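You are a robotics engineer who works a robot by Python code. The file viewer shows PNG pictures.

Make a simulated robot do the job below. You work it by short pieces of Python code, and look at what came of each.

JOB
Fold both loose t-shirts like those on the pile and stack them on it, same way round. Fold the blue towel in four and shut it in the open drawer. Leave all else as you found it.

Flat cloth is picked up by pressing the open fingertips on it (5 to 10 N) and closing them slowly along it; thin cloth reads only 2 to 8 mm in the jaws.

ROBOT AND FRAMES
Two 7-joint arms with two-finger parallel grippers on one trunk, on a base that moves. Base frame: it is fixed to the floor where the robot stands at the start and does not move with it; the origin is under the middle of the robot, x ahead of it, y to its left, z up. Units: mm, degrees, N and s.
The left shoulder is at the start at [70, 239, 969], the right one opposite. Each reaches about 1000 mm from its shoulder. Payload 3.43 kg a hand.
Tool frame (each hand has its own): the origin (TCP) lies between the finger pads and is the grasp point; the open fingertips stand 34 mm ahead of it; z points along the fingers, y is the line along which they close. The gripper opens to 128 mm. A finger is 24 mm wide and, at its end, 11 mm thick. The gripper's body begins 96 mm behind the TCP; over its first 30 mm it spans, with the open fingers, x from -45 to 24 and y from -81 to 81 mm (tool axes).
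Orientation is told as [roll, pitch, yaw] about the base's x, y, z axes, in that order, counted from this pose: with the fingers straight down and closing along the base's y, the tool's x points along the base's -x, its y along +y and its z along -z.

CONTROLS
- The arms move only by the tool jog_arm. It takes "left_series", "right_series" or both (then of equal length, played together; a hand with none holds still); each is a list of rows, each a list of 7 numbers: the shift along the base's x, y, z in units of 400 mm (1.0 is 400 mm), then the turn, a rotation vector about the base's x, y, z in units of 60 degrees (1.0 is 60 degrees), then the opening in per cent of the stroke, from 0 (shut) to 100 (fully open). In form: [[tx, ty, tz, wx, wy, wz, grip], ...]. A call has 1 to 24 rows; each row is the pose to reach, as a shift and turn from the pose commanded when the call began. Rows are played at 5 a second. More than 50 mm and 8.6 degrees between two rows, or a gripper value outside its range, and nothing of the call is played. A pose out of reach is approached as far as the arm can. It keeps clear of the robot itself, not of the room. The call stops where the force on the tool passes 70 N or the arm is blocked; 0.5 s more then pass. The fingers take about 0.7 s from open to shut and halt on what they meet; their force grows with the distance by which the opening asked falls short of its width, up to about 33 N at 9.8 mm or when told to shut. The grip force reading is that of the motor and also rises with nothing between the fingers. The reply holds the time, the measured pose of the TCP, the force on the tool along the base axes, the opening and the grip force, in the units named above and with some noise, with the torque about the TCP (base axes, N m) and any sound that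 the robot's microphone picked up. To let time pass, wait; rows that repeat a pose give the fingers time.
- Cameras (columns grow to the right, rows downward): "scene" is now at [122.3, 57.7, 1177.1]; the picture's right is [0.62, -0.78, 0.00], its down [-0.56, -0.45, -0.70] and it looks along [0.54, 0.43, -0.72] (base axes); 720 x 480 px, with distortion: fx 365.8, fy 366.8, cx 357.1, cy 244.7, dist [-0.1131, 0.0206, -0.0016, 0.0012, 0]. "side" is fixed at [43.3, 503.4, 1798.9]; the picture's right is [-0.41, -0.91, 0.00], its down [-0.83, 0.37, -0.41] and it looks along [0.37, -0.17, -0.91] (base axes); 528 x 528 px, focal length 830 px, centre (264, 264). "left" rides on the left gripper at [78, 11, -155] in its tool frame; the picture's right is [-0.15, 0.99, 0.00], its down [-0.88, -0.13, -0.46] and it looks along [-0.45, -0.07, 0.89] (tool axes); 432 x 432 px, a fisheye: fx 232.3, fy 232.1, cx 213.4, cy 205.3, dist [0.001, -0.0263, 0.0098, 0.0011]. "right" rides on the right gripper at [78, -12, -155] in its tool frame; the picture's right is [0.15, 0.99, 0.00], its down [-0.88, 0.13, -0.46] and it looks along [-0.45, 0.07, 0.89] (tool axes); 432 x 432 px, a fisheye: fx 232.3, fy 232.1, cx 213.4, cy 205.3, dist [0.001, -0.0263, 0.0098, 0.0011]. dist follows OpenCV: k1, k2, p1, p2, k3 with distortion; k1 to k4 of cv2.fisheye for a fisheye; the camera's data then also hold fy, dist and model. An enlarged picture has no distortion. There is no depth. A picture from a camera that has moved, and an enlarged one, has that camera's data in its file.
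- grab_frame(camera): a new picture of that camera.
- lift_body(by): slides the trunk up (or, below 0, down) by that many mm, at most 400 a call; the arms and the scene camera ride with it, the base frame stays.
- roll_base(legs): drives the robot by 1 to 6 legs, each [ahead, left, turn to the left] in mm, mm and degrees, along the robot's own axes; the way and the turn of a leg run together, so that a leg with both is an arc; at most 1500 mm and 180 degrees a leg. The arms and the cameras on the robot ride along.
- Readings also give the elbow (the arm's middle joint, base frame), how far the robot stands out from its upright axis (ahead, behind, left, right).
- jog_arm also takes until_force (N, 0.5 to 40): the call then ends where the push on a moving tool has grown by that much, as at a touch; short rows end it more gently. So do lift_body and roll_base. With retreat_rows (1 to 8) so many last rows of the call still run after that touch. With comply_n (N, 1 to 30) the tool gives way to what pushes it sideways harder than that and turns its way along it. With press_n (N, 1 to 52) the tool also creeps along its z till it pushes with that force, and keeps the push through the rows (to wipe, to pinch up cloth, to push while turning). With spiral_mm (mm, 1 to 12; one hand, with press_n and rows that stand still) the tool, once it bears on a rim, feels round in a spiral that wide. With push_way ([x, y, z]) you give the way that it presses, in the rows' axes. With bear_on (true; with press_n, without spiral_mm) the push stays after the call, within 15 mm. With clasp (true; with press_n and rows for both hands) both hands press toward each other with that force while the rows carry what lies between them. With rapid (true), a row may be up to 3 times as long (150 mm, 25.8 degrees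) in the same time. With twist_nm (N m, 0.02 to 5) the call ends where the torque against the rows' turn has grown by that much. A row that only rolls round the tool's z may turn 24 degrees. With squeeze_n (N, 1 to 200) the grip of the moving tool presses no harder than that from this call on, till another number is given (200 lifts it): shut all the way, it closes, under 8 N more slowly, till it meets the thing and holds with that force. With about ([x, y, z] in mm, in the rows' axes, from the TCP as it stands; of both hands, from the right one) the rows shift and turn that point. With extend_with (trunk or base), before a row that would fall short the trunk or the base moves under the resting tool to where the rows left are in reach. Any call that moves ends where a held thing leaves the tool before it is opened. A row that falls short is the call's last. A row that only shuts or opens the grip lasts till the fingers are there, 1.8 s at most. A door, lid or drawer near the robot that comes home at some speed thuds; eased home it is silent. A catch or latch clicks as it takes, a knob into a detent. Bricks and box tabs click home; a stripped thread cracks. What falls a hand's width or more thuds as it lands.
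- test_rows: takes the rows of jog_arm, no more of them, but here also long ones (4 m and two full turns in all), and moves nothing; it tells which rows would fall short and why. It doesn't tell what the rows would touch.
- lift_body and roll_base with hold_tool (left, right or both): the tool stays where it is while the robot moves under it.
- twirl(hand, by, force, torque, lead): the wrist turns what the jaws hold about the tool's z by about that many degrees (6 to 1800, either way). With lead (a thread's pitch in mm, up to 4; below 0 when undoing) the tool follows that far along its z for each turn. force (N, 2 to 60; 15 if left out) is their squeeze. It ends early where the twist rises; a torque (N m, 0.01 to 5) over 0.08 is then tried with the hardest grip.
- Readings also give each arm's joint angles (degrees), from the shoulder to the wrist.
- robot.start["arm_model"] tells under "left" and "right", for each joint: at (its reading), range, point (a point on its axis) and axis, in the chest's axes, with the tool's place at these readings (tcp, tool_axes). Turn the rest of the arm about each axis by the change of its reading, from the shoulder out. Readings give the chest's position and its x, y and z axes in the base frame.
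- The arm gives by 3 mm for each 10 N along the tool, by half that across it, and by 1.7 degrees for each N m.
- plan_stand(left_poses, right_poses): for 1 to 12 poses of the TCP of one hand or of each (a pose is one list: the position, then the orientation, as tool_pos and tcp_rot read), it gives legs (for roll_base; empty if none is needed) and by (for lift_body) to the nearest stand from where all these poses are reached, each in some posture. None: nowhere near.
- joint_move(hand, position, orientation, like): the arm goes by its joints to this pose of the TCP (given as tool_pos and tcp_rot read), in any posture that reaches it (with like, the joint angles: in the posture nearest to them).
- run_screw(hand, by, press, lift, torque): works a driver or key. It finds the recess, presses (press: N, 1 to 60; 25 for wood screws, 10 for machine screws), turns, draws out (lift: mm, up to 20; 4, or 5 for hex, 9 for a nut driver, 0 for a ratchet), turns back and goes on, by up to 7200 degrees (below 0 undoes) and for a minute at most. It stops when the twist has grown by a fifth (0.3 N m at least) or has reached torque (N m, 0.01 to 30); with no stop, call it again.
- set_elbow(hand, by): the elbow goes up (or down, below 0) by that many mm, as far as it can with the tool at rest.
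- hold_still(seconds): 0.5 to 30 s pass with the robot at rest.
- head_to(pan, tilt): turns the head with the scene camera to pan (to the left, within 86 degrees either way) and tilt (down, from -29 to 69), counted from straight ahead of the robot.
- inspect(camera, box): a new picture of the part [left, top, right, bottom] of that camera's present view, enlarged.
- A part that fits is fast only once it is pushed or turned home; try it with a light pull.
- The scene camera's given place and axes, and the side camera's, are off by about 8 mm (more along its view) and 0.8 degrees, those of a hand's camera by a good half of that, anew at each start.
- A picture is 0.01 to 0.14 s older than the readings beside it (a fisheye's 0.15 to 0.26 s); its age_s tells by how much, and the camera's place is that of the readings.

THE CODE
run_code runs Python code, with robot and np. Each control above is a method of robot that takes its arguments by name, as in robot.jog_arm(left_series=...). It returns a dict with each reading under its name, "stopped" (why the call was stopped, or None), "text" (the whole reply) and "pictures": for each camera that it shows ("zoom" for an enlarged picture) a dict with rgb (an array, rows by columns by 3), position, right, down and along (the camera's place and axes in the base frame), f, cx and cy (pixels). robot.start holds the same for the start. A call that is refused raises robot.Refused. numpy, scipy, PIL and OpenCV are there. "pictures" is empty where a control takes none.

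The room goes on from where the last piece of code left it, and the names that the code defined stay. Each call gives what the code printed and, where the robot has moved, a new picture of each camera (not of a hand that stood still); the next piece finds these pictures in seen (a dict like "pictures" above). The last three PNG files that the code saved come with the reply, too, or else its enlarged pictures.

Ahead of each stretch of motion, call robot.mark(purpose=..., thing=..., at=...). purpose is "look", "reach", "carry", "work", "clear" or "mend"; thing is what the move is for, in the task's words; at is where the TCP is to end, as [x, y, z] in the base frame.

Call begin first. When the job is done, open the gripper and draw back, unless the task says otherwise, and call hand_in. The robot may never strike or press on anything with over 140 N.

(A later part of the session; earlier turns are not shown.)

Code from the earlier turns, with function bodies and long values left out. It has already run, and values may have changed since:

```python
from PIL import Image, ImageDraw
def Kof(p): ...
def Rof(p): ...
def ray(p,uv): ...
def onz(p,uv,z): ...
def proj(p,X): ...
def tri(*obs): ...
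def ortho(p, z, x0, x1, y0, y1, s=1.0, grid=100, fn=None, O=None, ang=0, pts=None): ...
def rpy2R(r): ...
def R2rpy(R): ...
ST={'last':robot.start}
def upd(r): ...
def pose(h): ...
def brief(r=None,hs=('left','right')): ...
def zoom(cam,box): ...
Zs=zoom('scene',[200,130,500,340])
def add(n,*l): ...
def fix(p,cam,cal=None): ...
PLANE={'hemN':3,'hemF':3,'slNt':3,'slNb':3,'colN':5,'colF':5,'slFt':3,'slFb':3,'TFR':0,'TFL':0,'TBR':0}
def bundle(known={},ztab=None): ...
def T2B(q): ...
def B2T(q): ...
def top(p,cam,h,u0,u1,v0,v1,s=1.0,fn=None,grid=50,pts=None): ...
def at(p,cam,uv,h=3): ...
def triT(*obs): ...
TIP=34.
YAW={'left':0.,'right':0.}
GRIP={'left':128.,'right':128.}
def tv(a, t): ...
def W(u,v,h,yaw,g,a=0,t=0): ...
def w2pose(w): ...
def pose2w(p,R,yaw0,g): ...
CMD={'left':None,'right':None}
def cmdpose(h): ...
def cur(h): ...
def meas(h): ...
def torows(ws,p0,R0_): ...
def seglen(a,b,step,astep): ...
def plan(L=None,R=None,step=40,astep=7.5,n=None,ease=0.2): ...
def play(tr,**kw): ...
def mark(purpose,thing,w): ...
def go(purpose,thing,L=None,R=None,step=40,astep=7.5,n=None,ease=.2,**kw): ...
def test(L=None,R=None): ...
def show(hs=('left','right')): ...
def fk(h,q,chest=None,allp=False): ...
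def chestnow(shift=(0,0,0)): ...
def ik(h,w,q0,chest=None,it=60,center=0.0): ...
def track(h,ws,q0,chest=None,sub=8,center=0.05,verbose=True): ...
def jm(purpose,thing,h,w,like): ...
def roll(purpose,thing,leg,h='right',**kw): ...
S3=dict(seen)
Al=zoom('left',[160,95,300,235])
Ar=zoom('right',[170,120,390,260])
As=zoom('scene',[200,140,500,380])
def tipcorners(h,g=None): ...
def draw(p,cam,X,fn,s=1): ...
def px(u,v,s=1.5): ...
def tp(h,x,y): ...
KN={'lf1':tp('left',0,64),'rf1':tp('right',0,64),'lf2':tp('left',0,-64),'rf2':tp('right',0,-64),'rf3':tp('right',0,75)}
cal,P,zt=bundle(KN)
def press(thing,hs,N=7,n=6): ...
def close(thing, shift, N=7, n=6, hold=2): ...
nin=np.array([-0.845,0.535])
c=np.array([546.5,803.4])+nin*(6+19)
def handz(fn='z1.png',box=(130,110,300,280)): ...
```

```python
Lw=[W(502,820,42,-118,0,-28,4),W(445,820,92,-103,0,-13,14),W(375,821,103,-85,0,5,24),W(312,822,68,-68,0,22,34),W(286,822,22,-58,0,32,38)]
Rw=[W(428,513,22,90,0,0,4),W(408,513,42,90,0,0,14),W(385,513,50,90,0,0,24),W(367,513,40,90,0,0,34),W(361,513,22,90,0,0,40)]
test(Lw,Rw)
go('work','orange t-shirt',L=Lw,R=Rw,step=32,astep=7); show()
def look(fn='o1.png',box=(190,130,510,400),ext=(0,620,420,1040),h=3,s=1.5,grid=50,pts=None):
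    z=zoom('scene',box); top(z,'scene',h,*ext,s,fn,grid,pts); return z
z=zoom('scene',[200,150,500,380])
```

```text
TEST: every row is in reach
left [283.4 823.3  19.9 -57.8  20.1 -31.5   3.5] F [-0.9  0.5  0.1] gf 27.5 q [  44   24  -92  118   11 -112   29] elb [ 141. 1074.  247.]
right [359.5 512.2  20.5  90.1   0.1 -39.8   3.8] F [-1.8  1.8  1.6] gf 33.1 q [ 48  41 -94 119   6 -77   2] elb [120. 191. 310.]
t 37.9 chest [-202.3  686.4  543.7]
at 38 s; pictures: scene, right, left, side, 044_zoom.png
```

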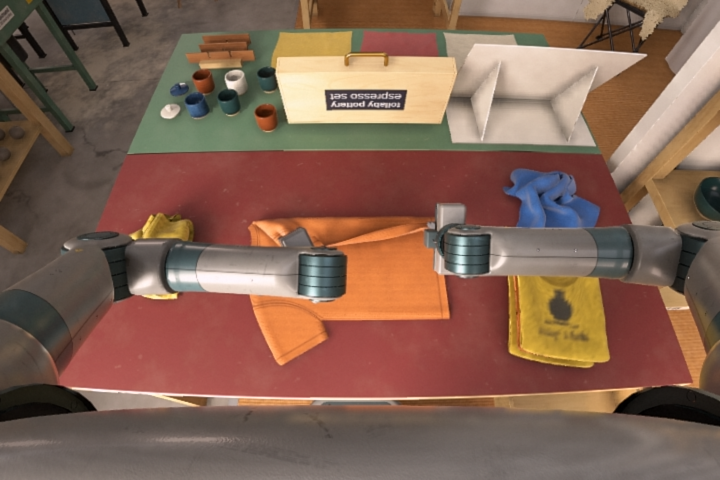

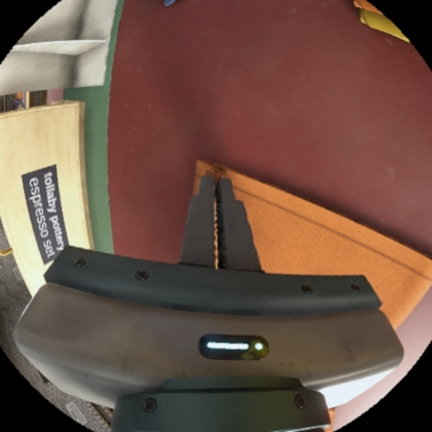

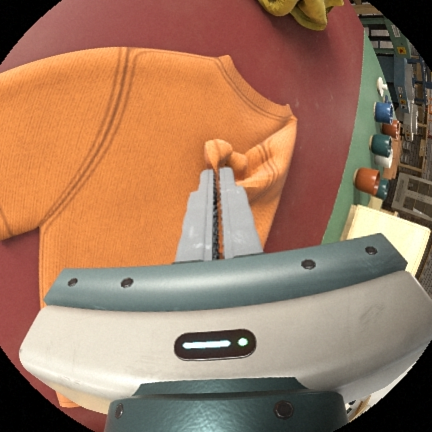

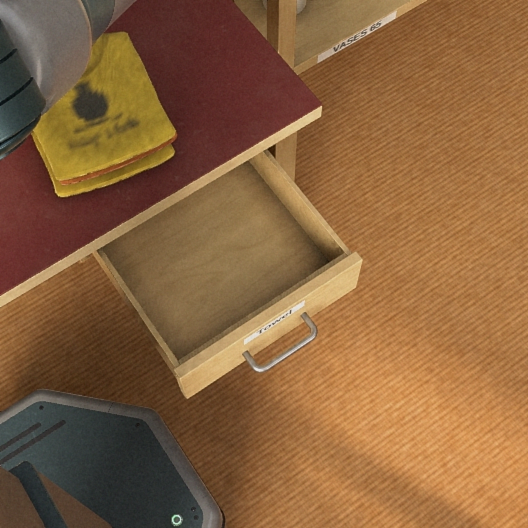

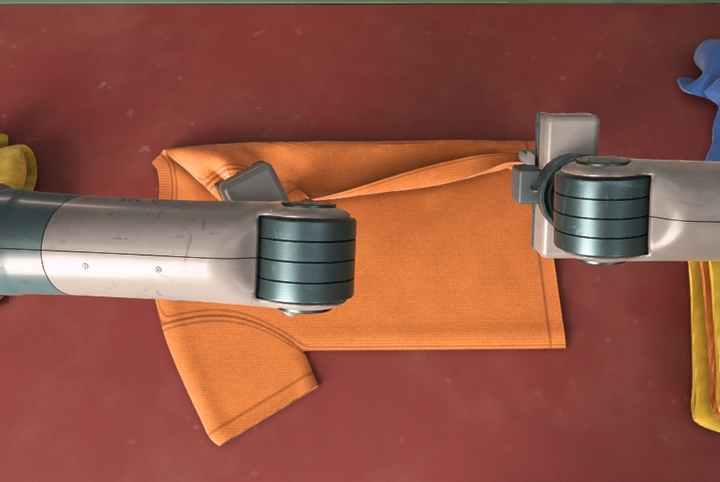

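```python
look(); handz('z1.png',(150,90,330,270))
```

```text
at 38 s; pictures: o1.png, z1.png
```

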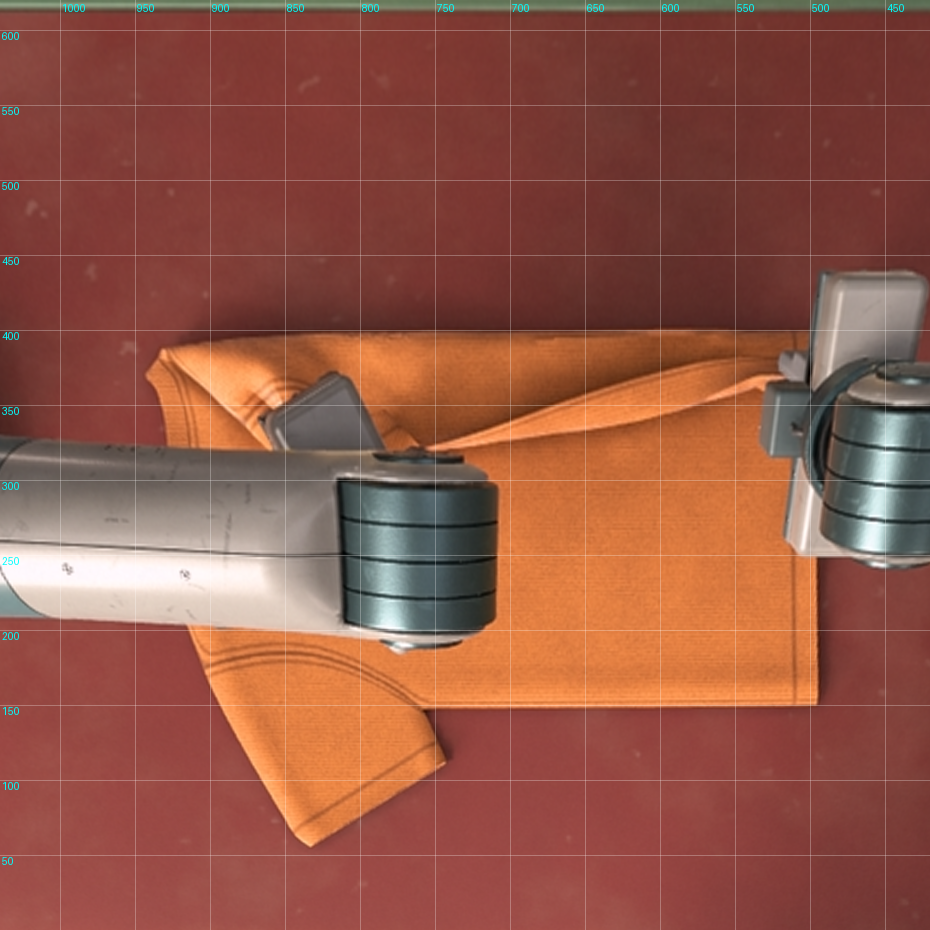

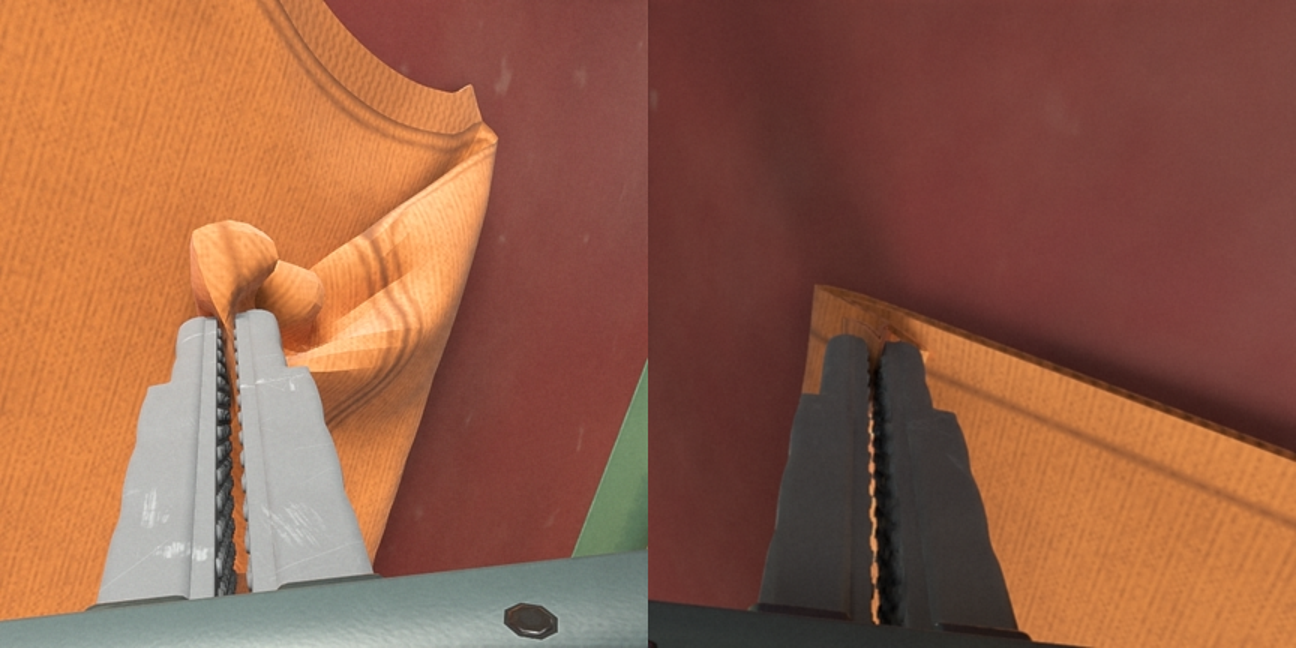

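```python
Lw=[W(283,821,22,-58,20,32,36),W(255,804,17,-58,22,32,22),W(228,788,17,-58,22,32,12),W(190,800,70,-58,40,32,4),W(130,850,130,-58,60)]
Rw=[W(359,513,22,90,20,0,38),W(332,513,17,90,22,0,24),W(305,513,17,90,22,0,14),W(260,505,70,90,40,0,4),W(185,480,130,90,60)]
test(Lw,Rw)
go('clear','orange t-shirt',L=Lw,R=Rw,step=30,astep=7); show()
look()
```

```text
TEST: every row is in reach
left [131.9 850.6 128.9 -58.1  -0.1   0.1  60.8] F [ 0.3 -0.1 -0.3] gf 0.0 q [  55   41  -82  144   61 -101   40] elb [ 147. 1185.  347.]
right [185.2 480.  130.1  89.9   0.    0.2  61. ] F [ 0.2  0.2 -0.1] gf 0.0 q [ 63  49 -87 137  66 -91  -3] elb [136. 145. 404.]
t 41.5 chest [-202.5  686.8  544.4]
at 41 s; pictures: scene, right, left, side, o1.png
```

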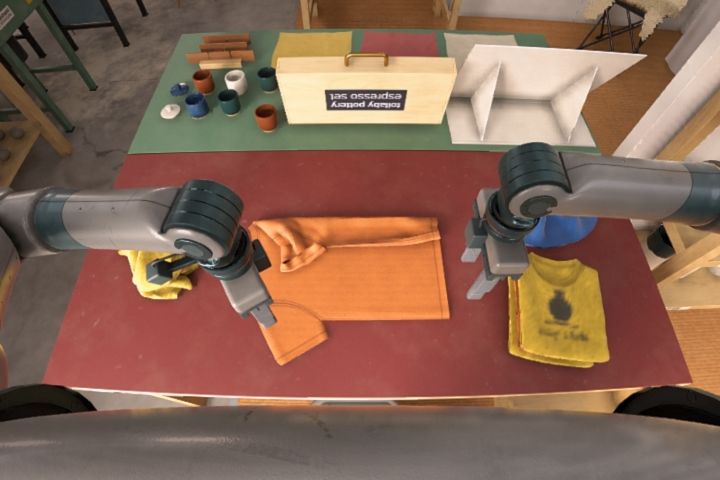

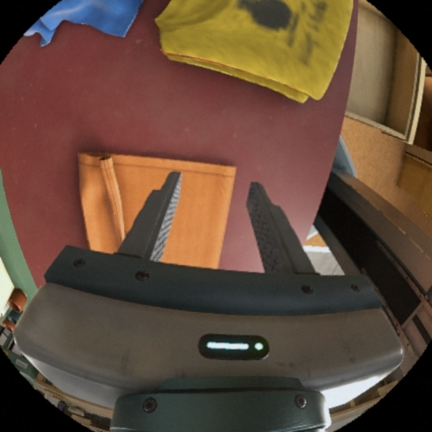

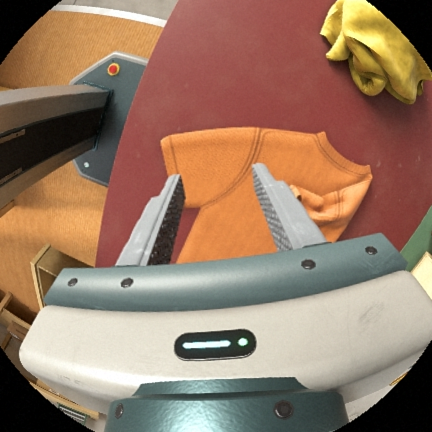

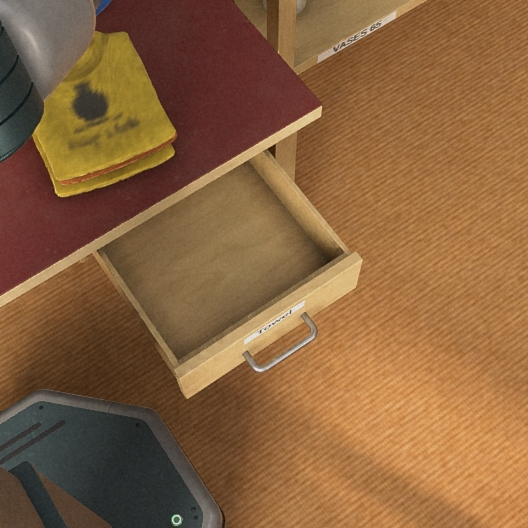

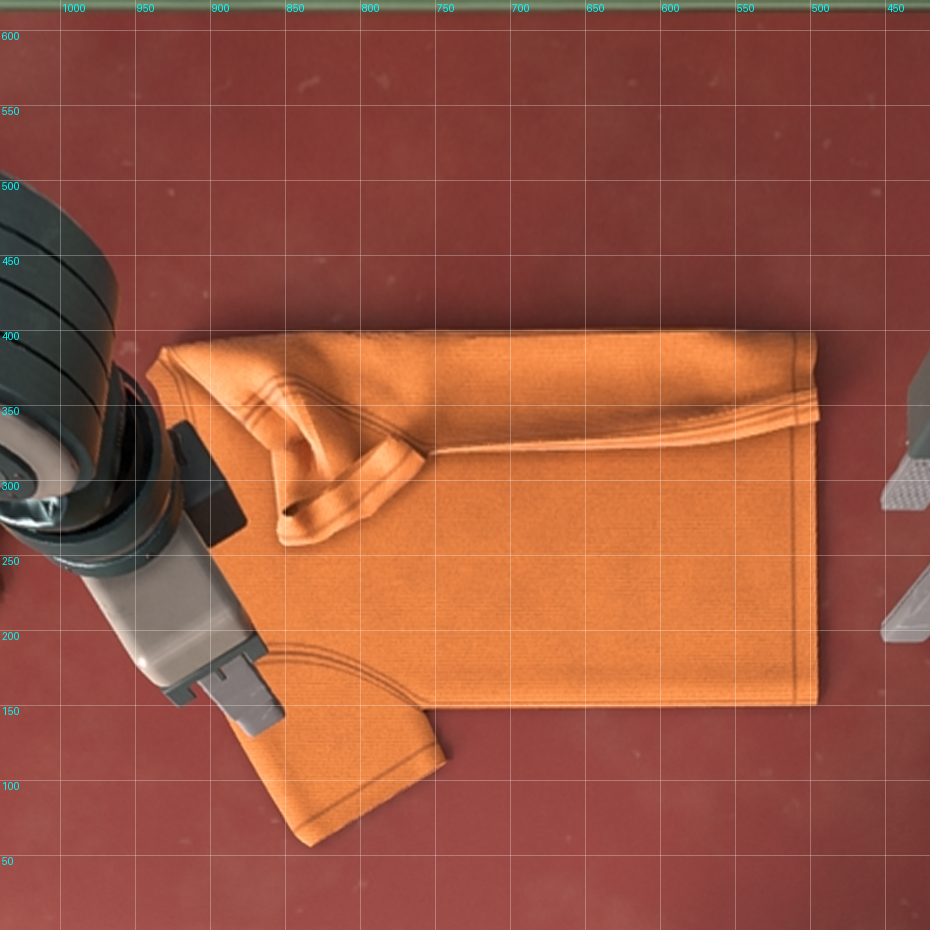

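```python
a=zoom('scene',[245,205,345,285]); b=zoom('right',[60,135,170,245]); c_=zoom('left',[280,140,390,250])
```

```text
at 41 s; pictures: 053_zoom.png, 054_zoom.png, 055_zoom.png
```

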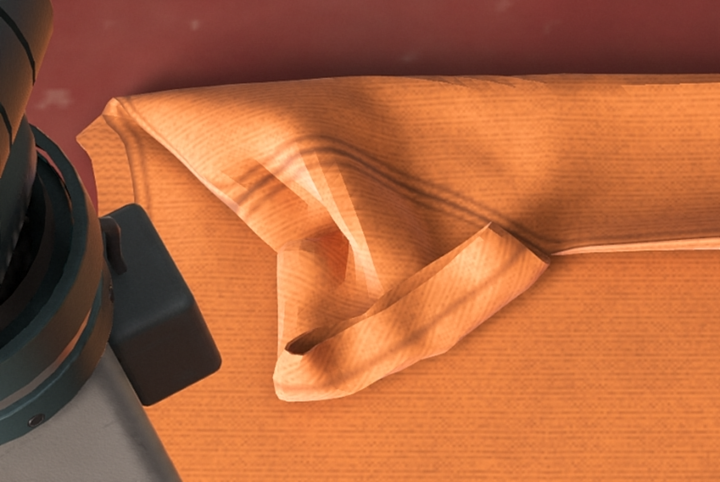

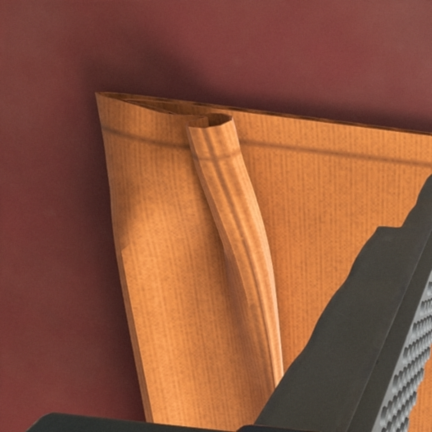

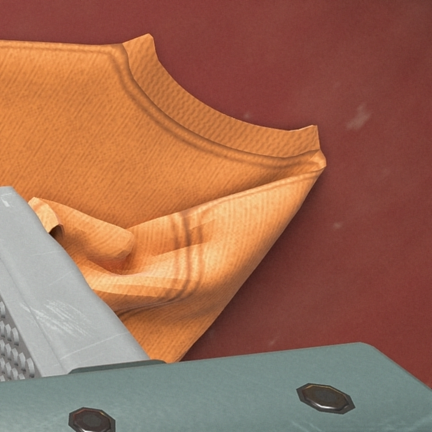

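```python
zz=zoom('scene',[250,290,470,380]); 
lz=zoom('left',[140,110,280,250]); rz=zoom('right',[170,130,290,250])
I=top(zz,'scene',4,30,200,470,900,2.5,'o1.png',10)
I=top(lz,'left',4,30,200,720,900,3,None,10);J=top(rz,'right',4,100,270,470,650,3,None,10)
Image.fromarray(np.concatenate([np.array(I),np.array(J)],1)).save('o2.png')
```

```text
at 41 s; pictures: o1.png, o2.png
```

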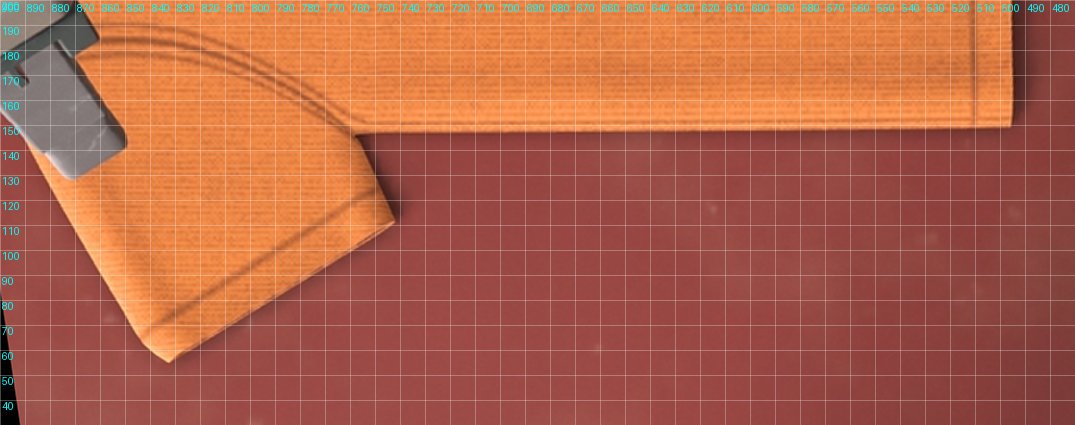

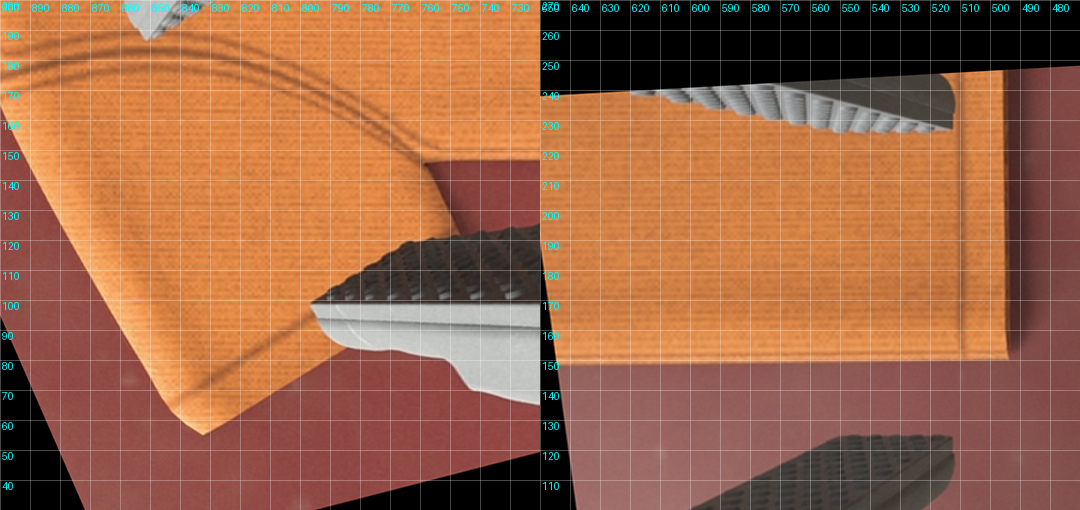

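```python
nin=np.array([0.853,0.521]); c=np.array([70,809])+nin*14
go('reach','orange t-shirt',L=[W(*c,40,-58.5,36,31.4,3),W(*c,9,-58.5,30,31.4,4)],R=[W(164,510,40,90,36,0,3),W(164,510,8,90,30,0,4)],step=28)
press('orange t-shirt',('left','right'),n=5); show()
close('orange t-shirt',{'left':nin*13,'right':(13,0)},n=5); show()
handz('z1.png',(160,120,280,240))
```

```text
['left hand out of reach, approached as far as the arm can: row 1 (row 1: joint 4 at its end (1 is at the shoulder); short by 15.0 mm and 0.0 degrees)']
left [131.7 850.7 119.2 -58.2   0.   -0.2  29.8] F [-0.4 -0.7 -0.2] gf 0.1 q [  54   42  -83  143   59 -100   39] elb [ 143. 1186.  342.]
right [181.5 486.4 113.5  89.9  -0.   -0.2  30. ] F [-0.3  0.3  0.6] gf 0.0 q [ 61  48 -88 137  62 -91  -2] elb [136. 151. 391.]
t 44.0 chest [-202.4  686.9  544.4]
left [143.2 856.9 108.8 -57.7   0.    0.    0. ] F [ 0.1 -0.4  0.3] gf 26.0 q [ 54  43 -83 141  59 -98  37] elb [ 136. 1194.  344.]
right [194.3 486.2  97.8  89.9  -0.   -0.1   0. ] F [-0.   0.4  0.6] gf 25.9 q [ 60  48 -88 133  61 -89  -4] elb [135. 154. 386.]
t 46.3 chest [-202.3  686.8  544.4]
at 46 s; pictures: scene, right, left, side, z1.png
```

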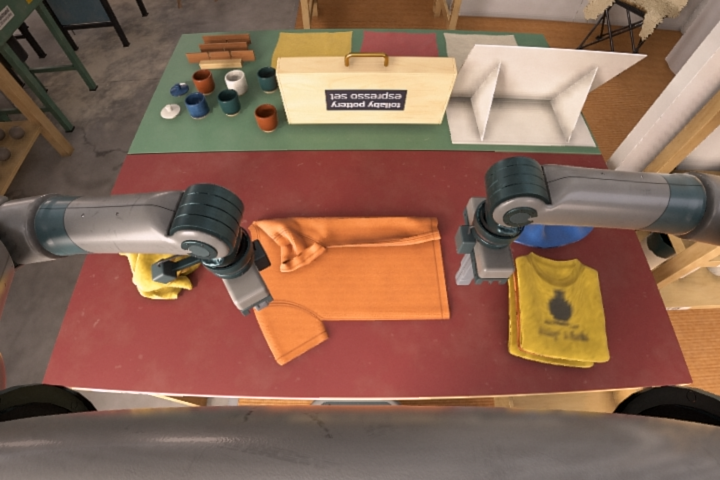

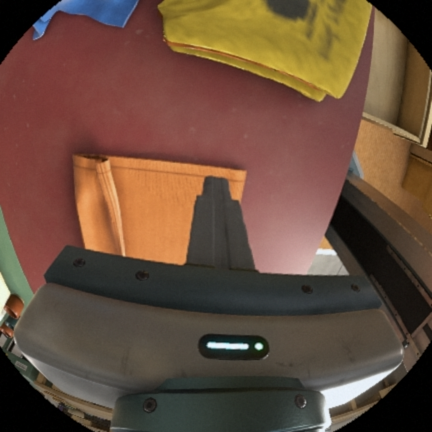

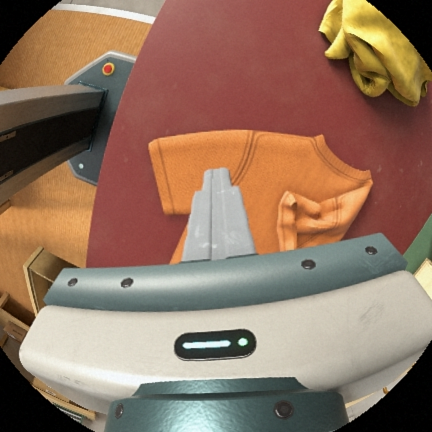

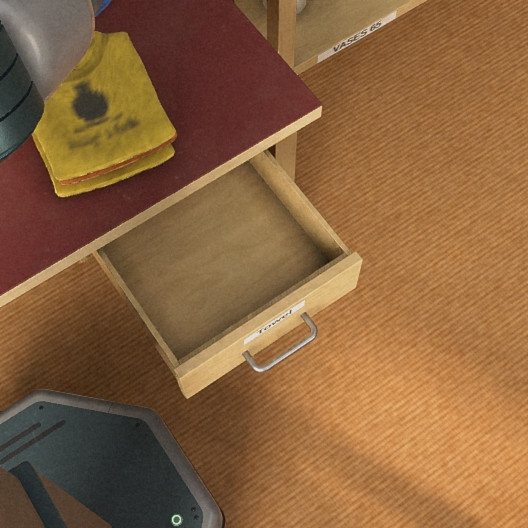

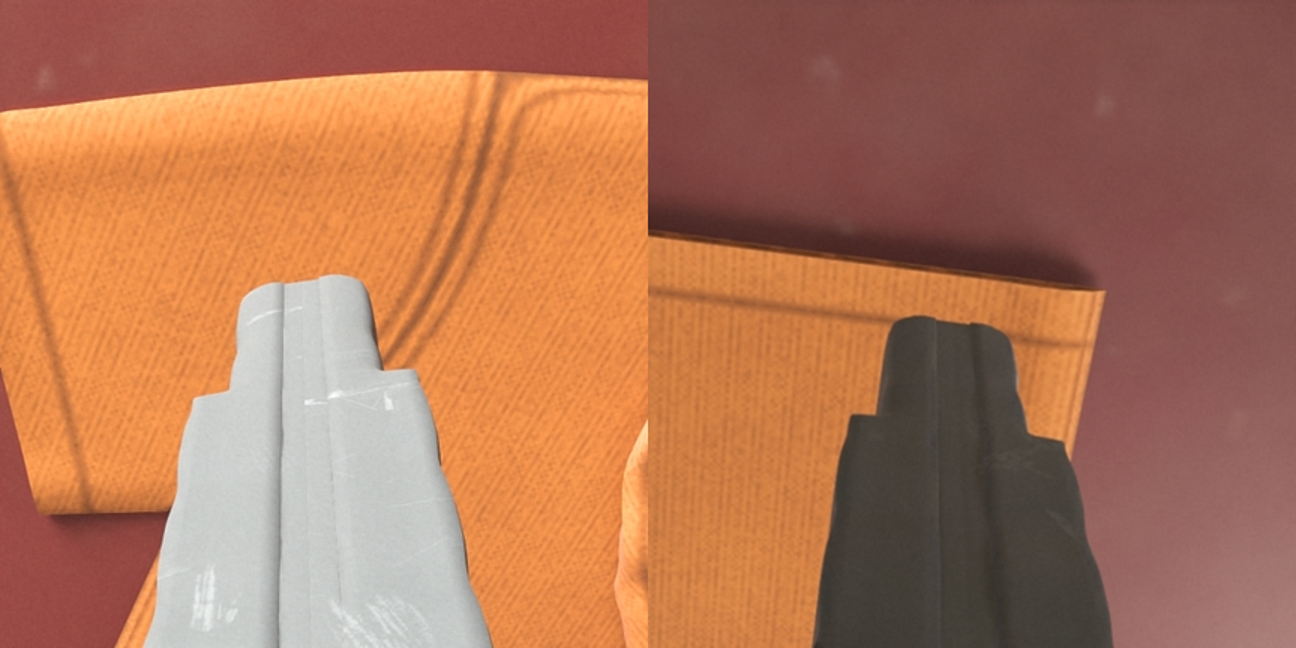

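```python
class Halt(Exception): pass
def play(tr,check=True,soft=False,**kw):
    n=len(next(iter(tr.values())))
    if check:
        ii=np.unique(np.linspace(0,n-1,min(n,24)).round().astype(int))
        t=robot.test_rows(**{h+'_series':torows(tr[h][ii],*cmdpose(h)) for h in tr})['text']
        if 'every row is in reach' not in t: raise Halt('not played (%d rows): '%n+t)
    k=int(np.ceil(n/24)); idx=np.array_split(np.arange(n),k)
    for ii in idx:
        a={h+'_series':torows(tr[h][ii],*cmdpose(h)) for h in tr}
        r=upd(robot.jog_arm(**a,**kw))
        short=[l for l in r['text'].split('\n') if 'short' in l or 'out of reach' in l]
        for h in tr:
            w=tr[h][ii[-1]]; YAW[h]=w[3]; GRIP[h]=w[6]
            CMD[h]=None if (r['stopped'] or short or 'press_n' in kw or 'comply_n' in kw) else w2pose(w)
        if r['stopped'] or short:
            print('STOPPED',r['stopped'],short)
            if soft: break
            show(); raise Halt('stopped')
    return r
go('mend','orange t-shirt',L=[W(120,842,60,-58.3,24,31.4,1),W(90,821,25,-58.5,30,31.4,3),W(*c,9,-58.5,30,31.4,4)],R=[W(178,500,55,90,24,0,1),W(166,509,25,90,30,0,3),W(164,510,8,90,30,0,4)],step=28)
press('orange t-shirt',('left','right'),n=5); show()
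close('orange t-shirt',{'left':nin*13,'right':(13,0)},n=5); show()
handz('z1.png',(160,120,280,240))
```

```text
left [ 81.9 816.4   3.7 -58.7   2.1  -3.5  28.8] F [0.  1.2 9.3] gf 0.0 q [ 40  34 -95 136  35 -99  41] elb [ 103. 1142.  257.]
right [164.2 509.9   2.7  90.   -0.2  -4.   29. ] F [-0.6 -2.   9.3] gf 0.0 q [ 49  43 -94 129  42 -85   0] elb [116. 178. 321.]
t 49.1 chest [-204.1  686.8  544.8]
left [ 93.1 822.9   2.5 -58.7   2.   -3.5   4.2] F [-1.3 -1.   7.4] gf 33.5 q [ 41  36 -94 135  36 -98  39] elb [ 103. 1151.  263.]
right [177.1 510.2   2.3  90.2  -0.2  -4.1   7.2] F [-2.2 -0.1  6.1] gf 4.2 q [ 50  43 -94 128  44 -84  -2] elb [119. 180. 323.]
t 55.6 chest [-203.9  686.6  544.4]
at 56 s; pictures: scene, right, left, side, z1.png
```

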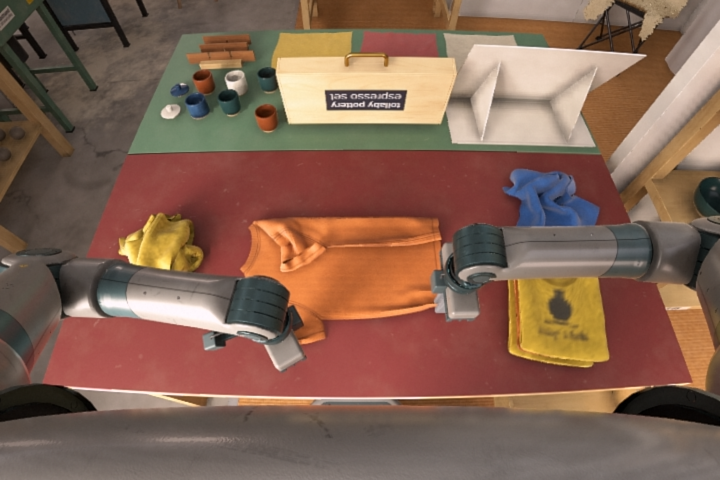

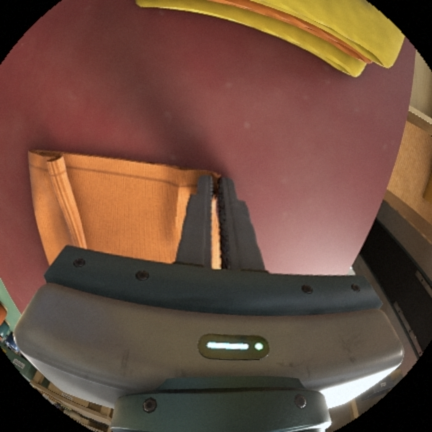

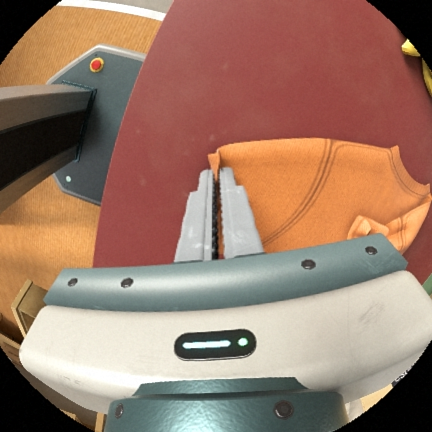

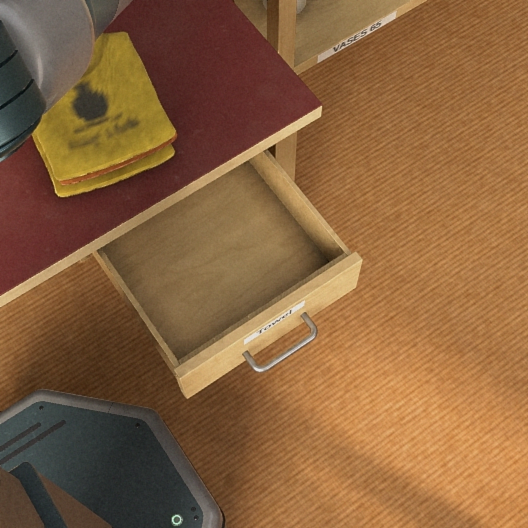

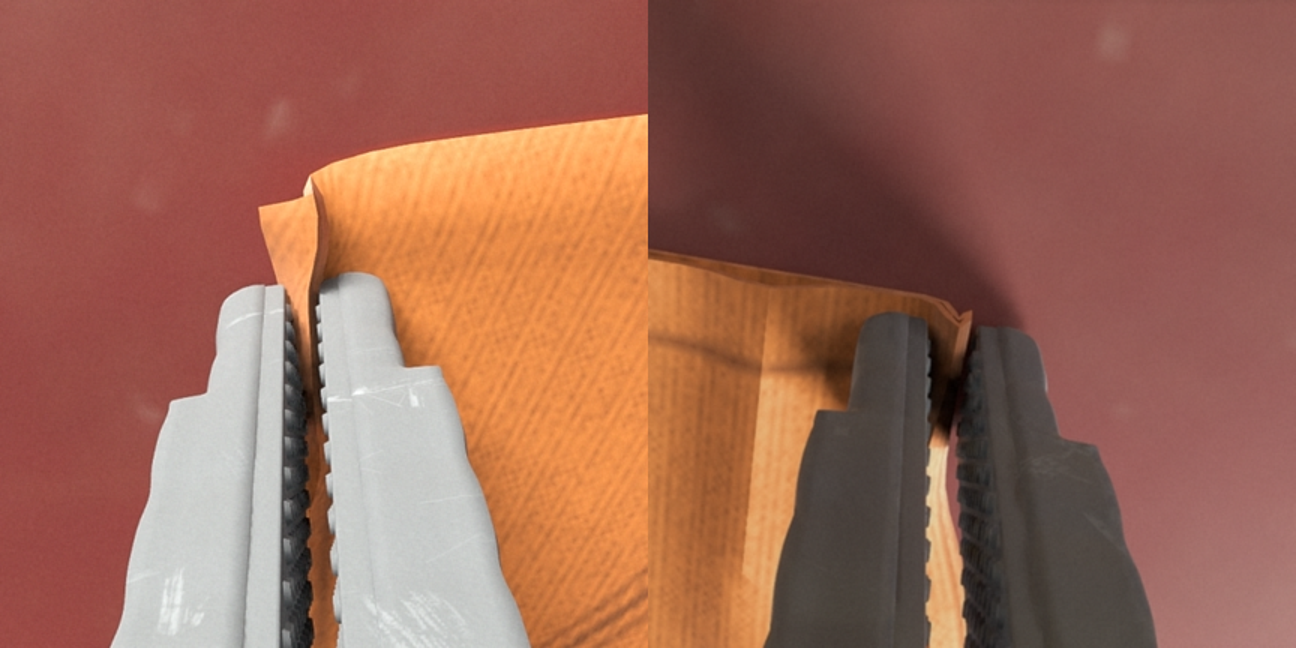

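```python
print(ST['last']['text'])
r=robot.grab_frame(camera='right'); print(r['text'][:500]); print([k for k in r])
z=zoom('right',[185,150,255,220])
```

```text
t: 55.6
left_tool_pos: [603.6, 973.9, 816.0]
left_tcp_rot: [4.0, -0.1, -47.9]
left_wrist_force: [-1.1, -1.2, 7.4]
left_mean force: [-0.52, -1.16, 7.04]
left_moment: [-0.03, -0.02, -0.03]
left_grip_width: 4.2
left_gripper_force: 33.5
left_joint angles: [41.2, 35.8, -94.0, 135.2, 35.6, -97.6, 39.2]
left_elbow: [553.0, 1299.0, 1043.0]
right_tool_pos: [744.4, 683.8, 815.8]
right_tcp_rot: [-4.1, 0.2, 101.0]
right_wrist_force: [-2.1, -0.5, 6.1]
right_mean force: [-2.09, -0.65, 6.82]
right_moment: [-0.04, -0.09, -0.02]
right_grip_width: 7.2
right_gripper_force: 4.2
right_joint angles: [50.0, 42.9, -93.7, 127.7, 43.5, -84.5, -1.8]
right_elbow: [752.0, 349.0, 1103.0]
left joints allow a turn about the tool's z of: [250.0, -160.0]
right joints allow a turn about the tool's z of: [220.0, -200.0]
trunk travel left (down, up): [-800.0, 140.0]
robot x, y, heading: [338.1, 784.0, 10.7]
stands out: [440.0, 300.0, 530.0, 580.0]
chest position: [339.4, 785.7, 1324.0]
chest axes: [[0.9822, 0.1878, -0.002], [-0.1878, 0.9822, 0.0003], [0.002, 0.0, 1.0]]
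head pan, tilt: [-0.1, 60.0]
taken
['stopped', 'text', 'taken', 'pictures']
at 56 s; pictures: 075_zoom.png
```

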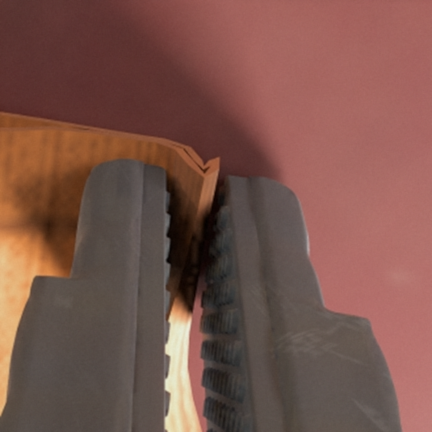

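```python
w=cur('right'); w[6]=0
mark('reach','orange t-shirt',w)
play({'right':np.array([w,w])}); show()
z=zoom('right',[185,150,255,220])
```

```text
left [ 93.2 822.9   2.5 -58.7   2.   -3.5   4.2] F [-2.  -0.9  8.1] gf 32.8 q [ 41  36 -94 135  36 -98  39] elb [ 103. 1150.  263.]
right [177.1 510.1   2.3  90.2  -0.2  -4.1   7.2] F [-1.9 -0.3  6.8] gf 3.9 q [ 50  43 -94 128  44 -84  -2] elb [119. 180. 323.]
t 56.1 chest [-204.2  686.6  544.5]
at 56 s; pictures: scene, side, 078_zoom.png
```

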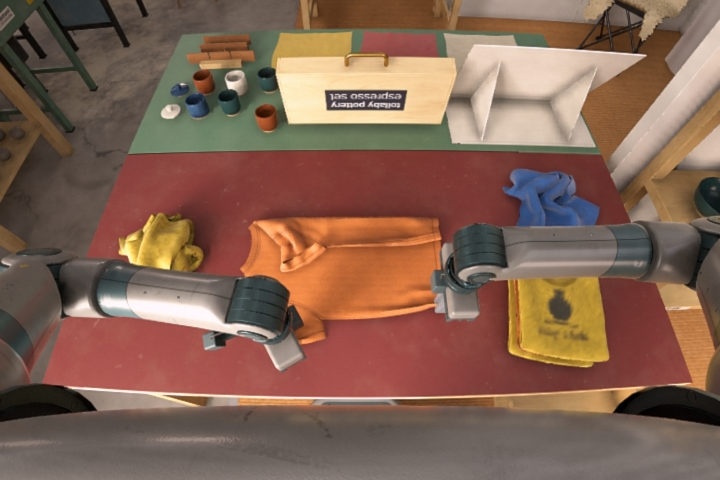

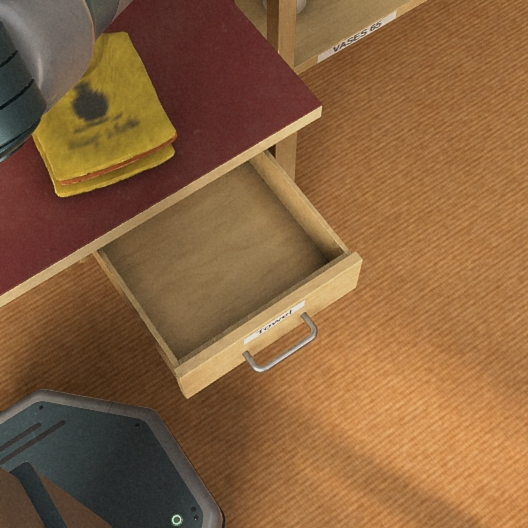

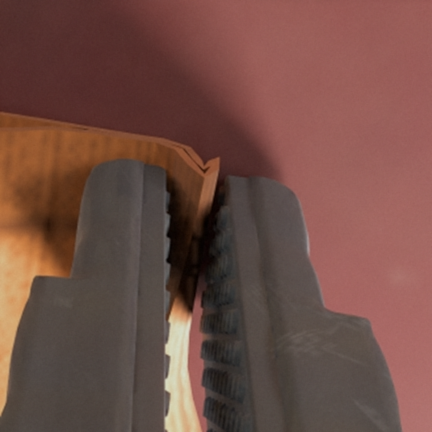

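```python
w=cur('right'); w[6]=0
r=play({'right':np.array([w,w,w])},squeeze_n=200); show()
if r['right_gripper_force']<15:
    r=play({'right':np.array([w,w,w])},squeeze_n=32); show()
z=zoom('right',[185,150,255,220])
```

```text
left [ 93.2 822.9   2.5 -58.7   2.   -3.5   4.2] F [-1.9 -1.3  8.1] gf 32.5 q [ 41  36 -94 135  36 -98  39] elb [ 103. 1150.  263.]
right [177.1 510.1   2.3  90.2  -0.2  -4.1   7.2] F [-2.  -0.4  6.6] gf 4.0 q [ 50  43 -94 128  44 -84  -2] elb [119. 180. 323.]
t 56.8 chest [-204.2  686.6  544.4]
left [ 93.2 822.9   2.5 -58.7   2.   -3.5   4.2] F [-1.9 -1.   8.2] gf 33.2 q [ 41  36 -94 135  36 -98  39] elb [ 103. 1150.  263.]
right [177.1 510.1   2.3  90.2  -0.2  -4.1   7.2] F [-2.2 -0.3  6.7] gf 4.3 q [ 50  43 -94 128  44 -84  -2] elb [119. 180. 323.]
t 57.5 chest [-204.2  686.6  544.4]
at 58 s; pictures: scene, side, 084_zoom.png
```

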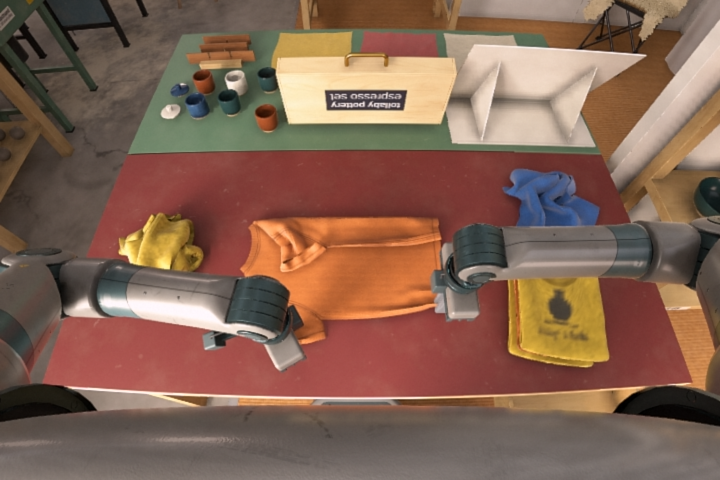

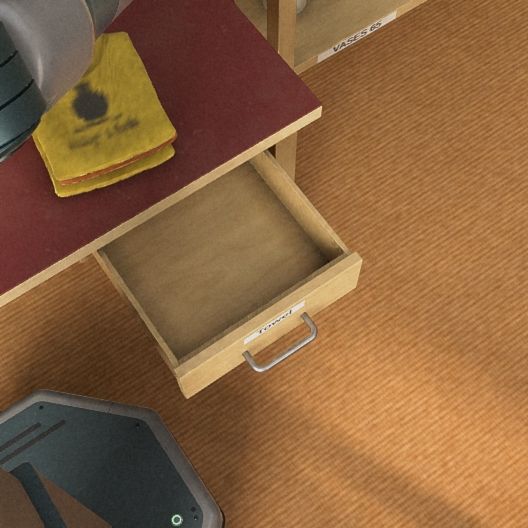

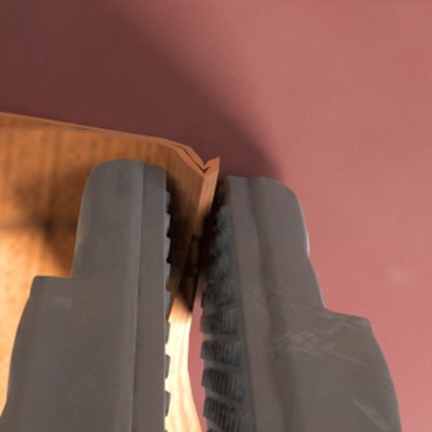

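```python
w=cur('right'); w[6]=0; print(w); w[2]=2.4
mark('mend','orange t-shirt',w)
r=play({'right':np.array([w,w,w])},squeeze_n=200); show()
z=zoom('right',[185,150,255,220])
```

```text
[177.2 510.2   0.4  90.2  -0.2  -4.1   0. ]
left [ 93.2 822.8   2.5 -58.7   1.9  -3.4   4.2] F [-2.2 -0.6  8.3] gf 33.3 q [ 41  36 -94 135  36 -98  39] elb [ 103. 1150.  263.]
right [177.6 510.    2.7  90.2  -0.2  -4.1   7.2] F [-1.1  0.2  2.2] gf 3.1 q [ 50  43 -94 128  44 -84  -2] elb [119. 180. 323.]
t 58.2 chest [-203.7  686.5  544.4]
at 58 s; pictures: scene, side, 088_zoom.png
```

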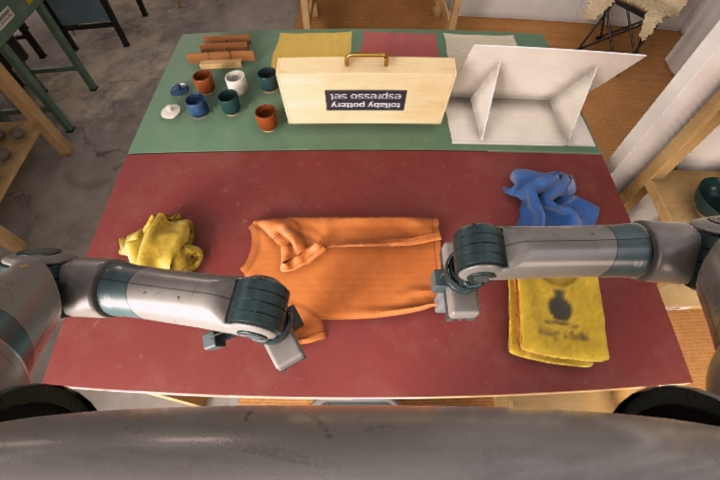

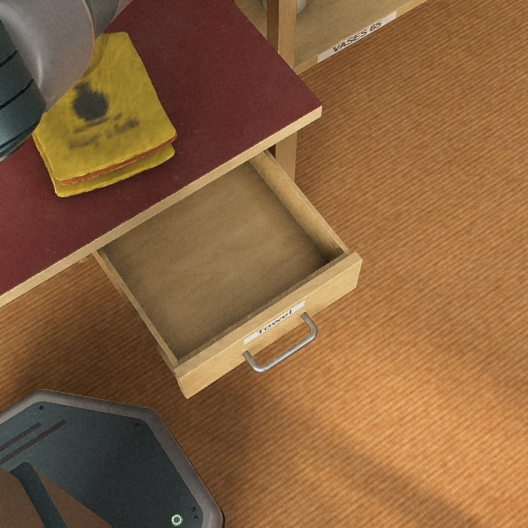

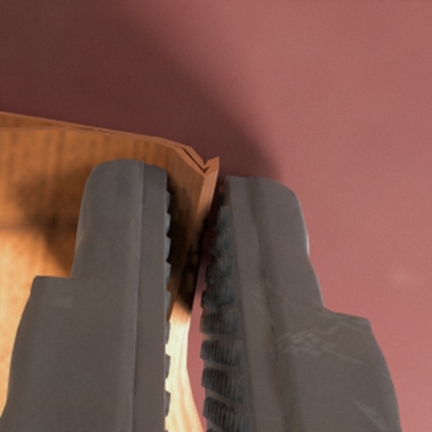

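```python
go('mend','orange t-shirt',R=[W(180,510,12,90,20,0,2),W(186,510,20,90,34)],n=4); show()
rz=zoom('right',[130,130,270,270]); top(rz,'right',4,120,290,470,650,4,'o1.png',10); Image.fromarray(rz['rgb']).resize((800,800),Image.BICUBIC).save('z1.png')
```

```text
left [ 93.4 822.8   2.5 -58.7   2.   -3.5   4.2] F [-2.1 -0.6  8.2] gf 33.2 q [ 41  36 -94 135  36 -98  39] elb [ 103. 1150.  263.]
right [186.9 510.1  18.9  89.7   0.4  -0.2  33.8] F [ 0.1 -0.   0.2] gf 0.1 q [ 53  43 -92 126  52 -84  -5] elb [129. 179. 337.]
t 60.2 chest [-203.4  686.4  544.4]
at 60 s; pictures: scene, right, side, o1.png, z1.png
```

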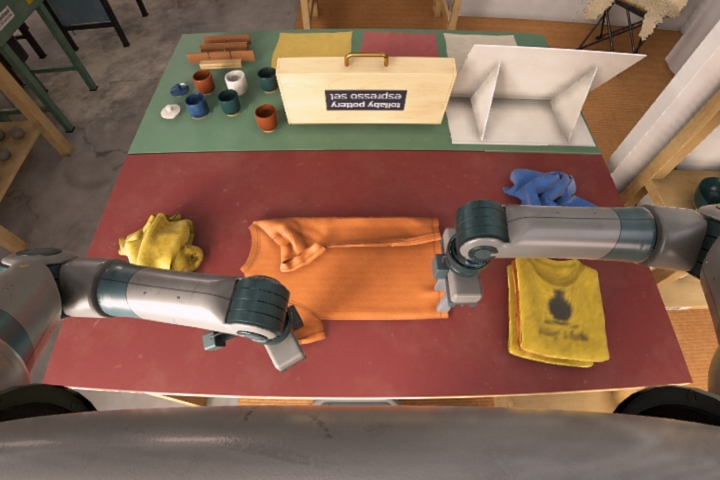

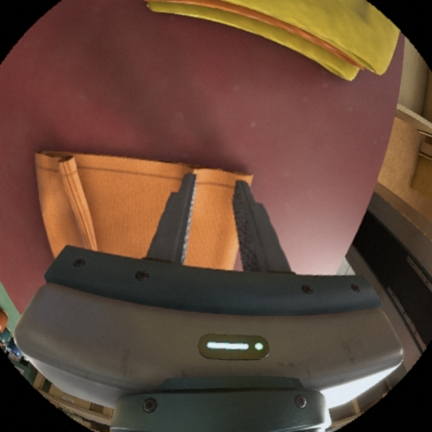

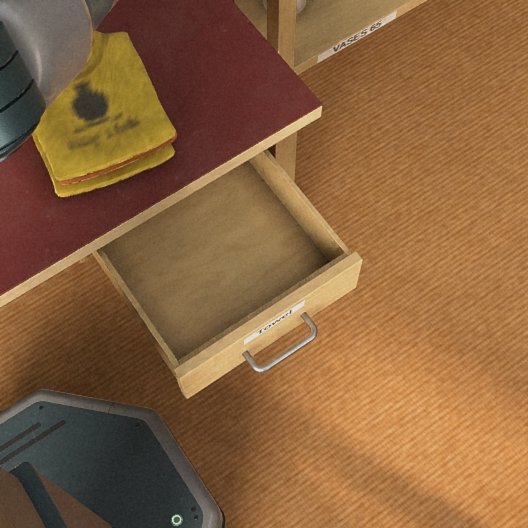

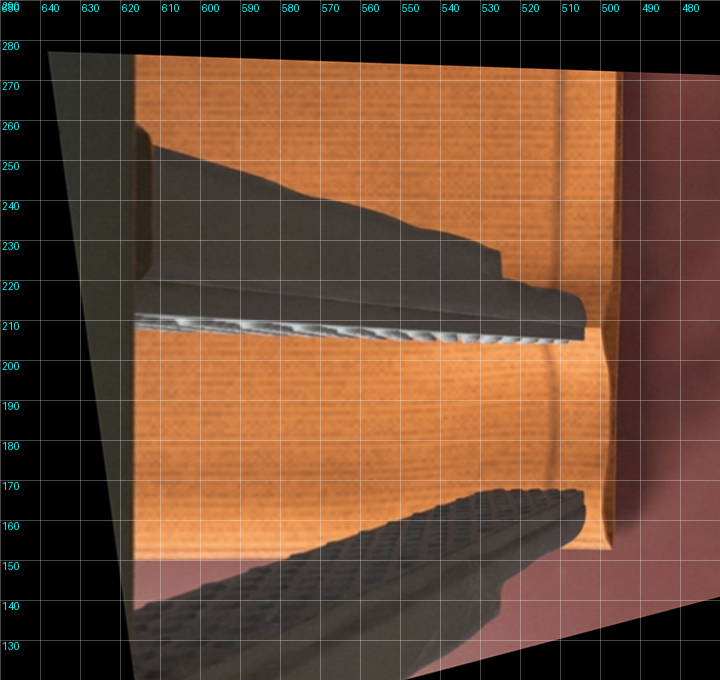

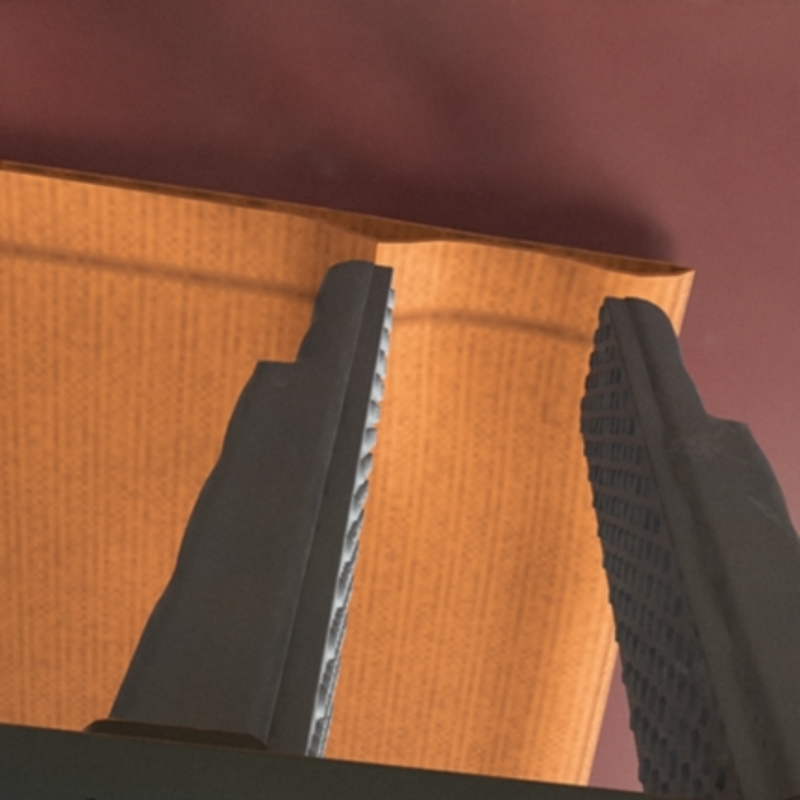

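```python
def close(thing,shift,N=7,dg=7,hold=3,gl=13):
    tr={}; n=max(int(round((cur(h)[6]-gl)/dg)) for h in shift); n=max(n,1)
    for h,d in shift.items():
        w=cur(h); g0=w[6]; L=[]
        for g in list(np.linspace(g0,gl,n+1)[1:])+[0]*(1+hold):
            x=w.copy(); x[6]=g; ss=min(1,(g0-g)/max(g0-5,1)); x[0]+=d[0]*ss; x[1]+=d[1]*ss; L.append(x)
        tr[h]=np.array(L)
    mark('reach',thing,L[-1])
    return play(tr,check=False,press_n=N)
go('mend','orange t-shirt',R=[W(172.5,511,9,90,34)],n=2)
press('orange t-shirt',('right',),n=4); show(('right',))
close('orange t-shirt',{'right':(13,0)}); show()
handz('z1.png',(160,120,280,240))
```

```text
right [173.  510.8   2.8  89.7   0.3  -0.3  33.8] F [ 0.  -0.8  6.1] gf 0.1 q [ 51  43 -93 126  49 -84  -4] elb [122. 179. 326.]
t 62.0 chest [-203.8  686.5  544.5]
left [ 93.3 822.9   2.5 -58.7   2.   -3.5   4.2] F [-1.9 -0.9  8.2] gf 33.1 q [ 41  36 -94 135  36 -98  39] elb [ 103. 1150.  263.]
right [184.9 511.8   2.8  89.9   0.3   0.1   5.2] F [-2.3  0.2  6.8] gf 7.0 q [ 51  42 -92 124  50 -83  -5] elb [127. 183. 328.]
t 63.6 chest [-204.2  686.7  544.4]
at 64 s; pictures: scene, right, side, z1.png
```

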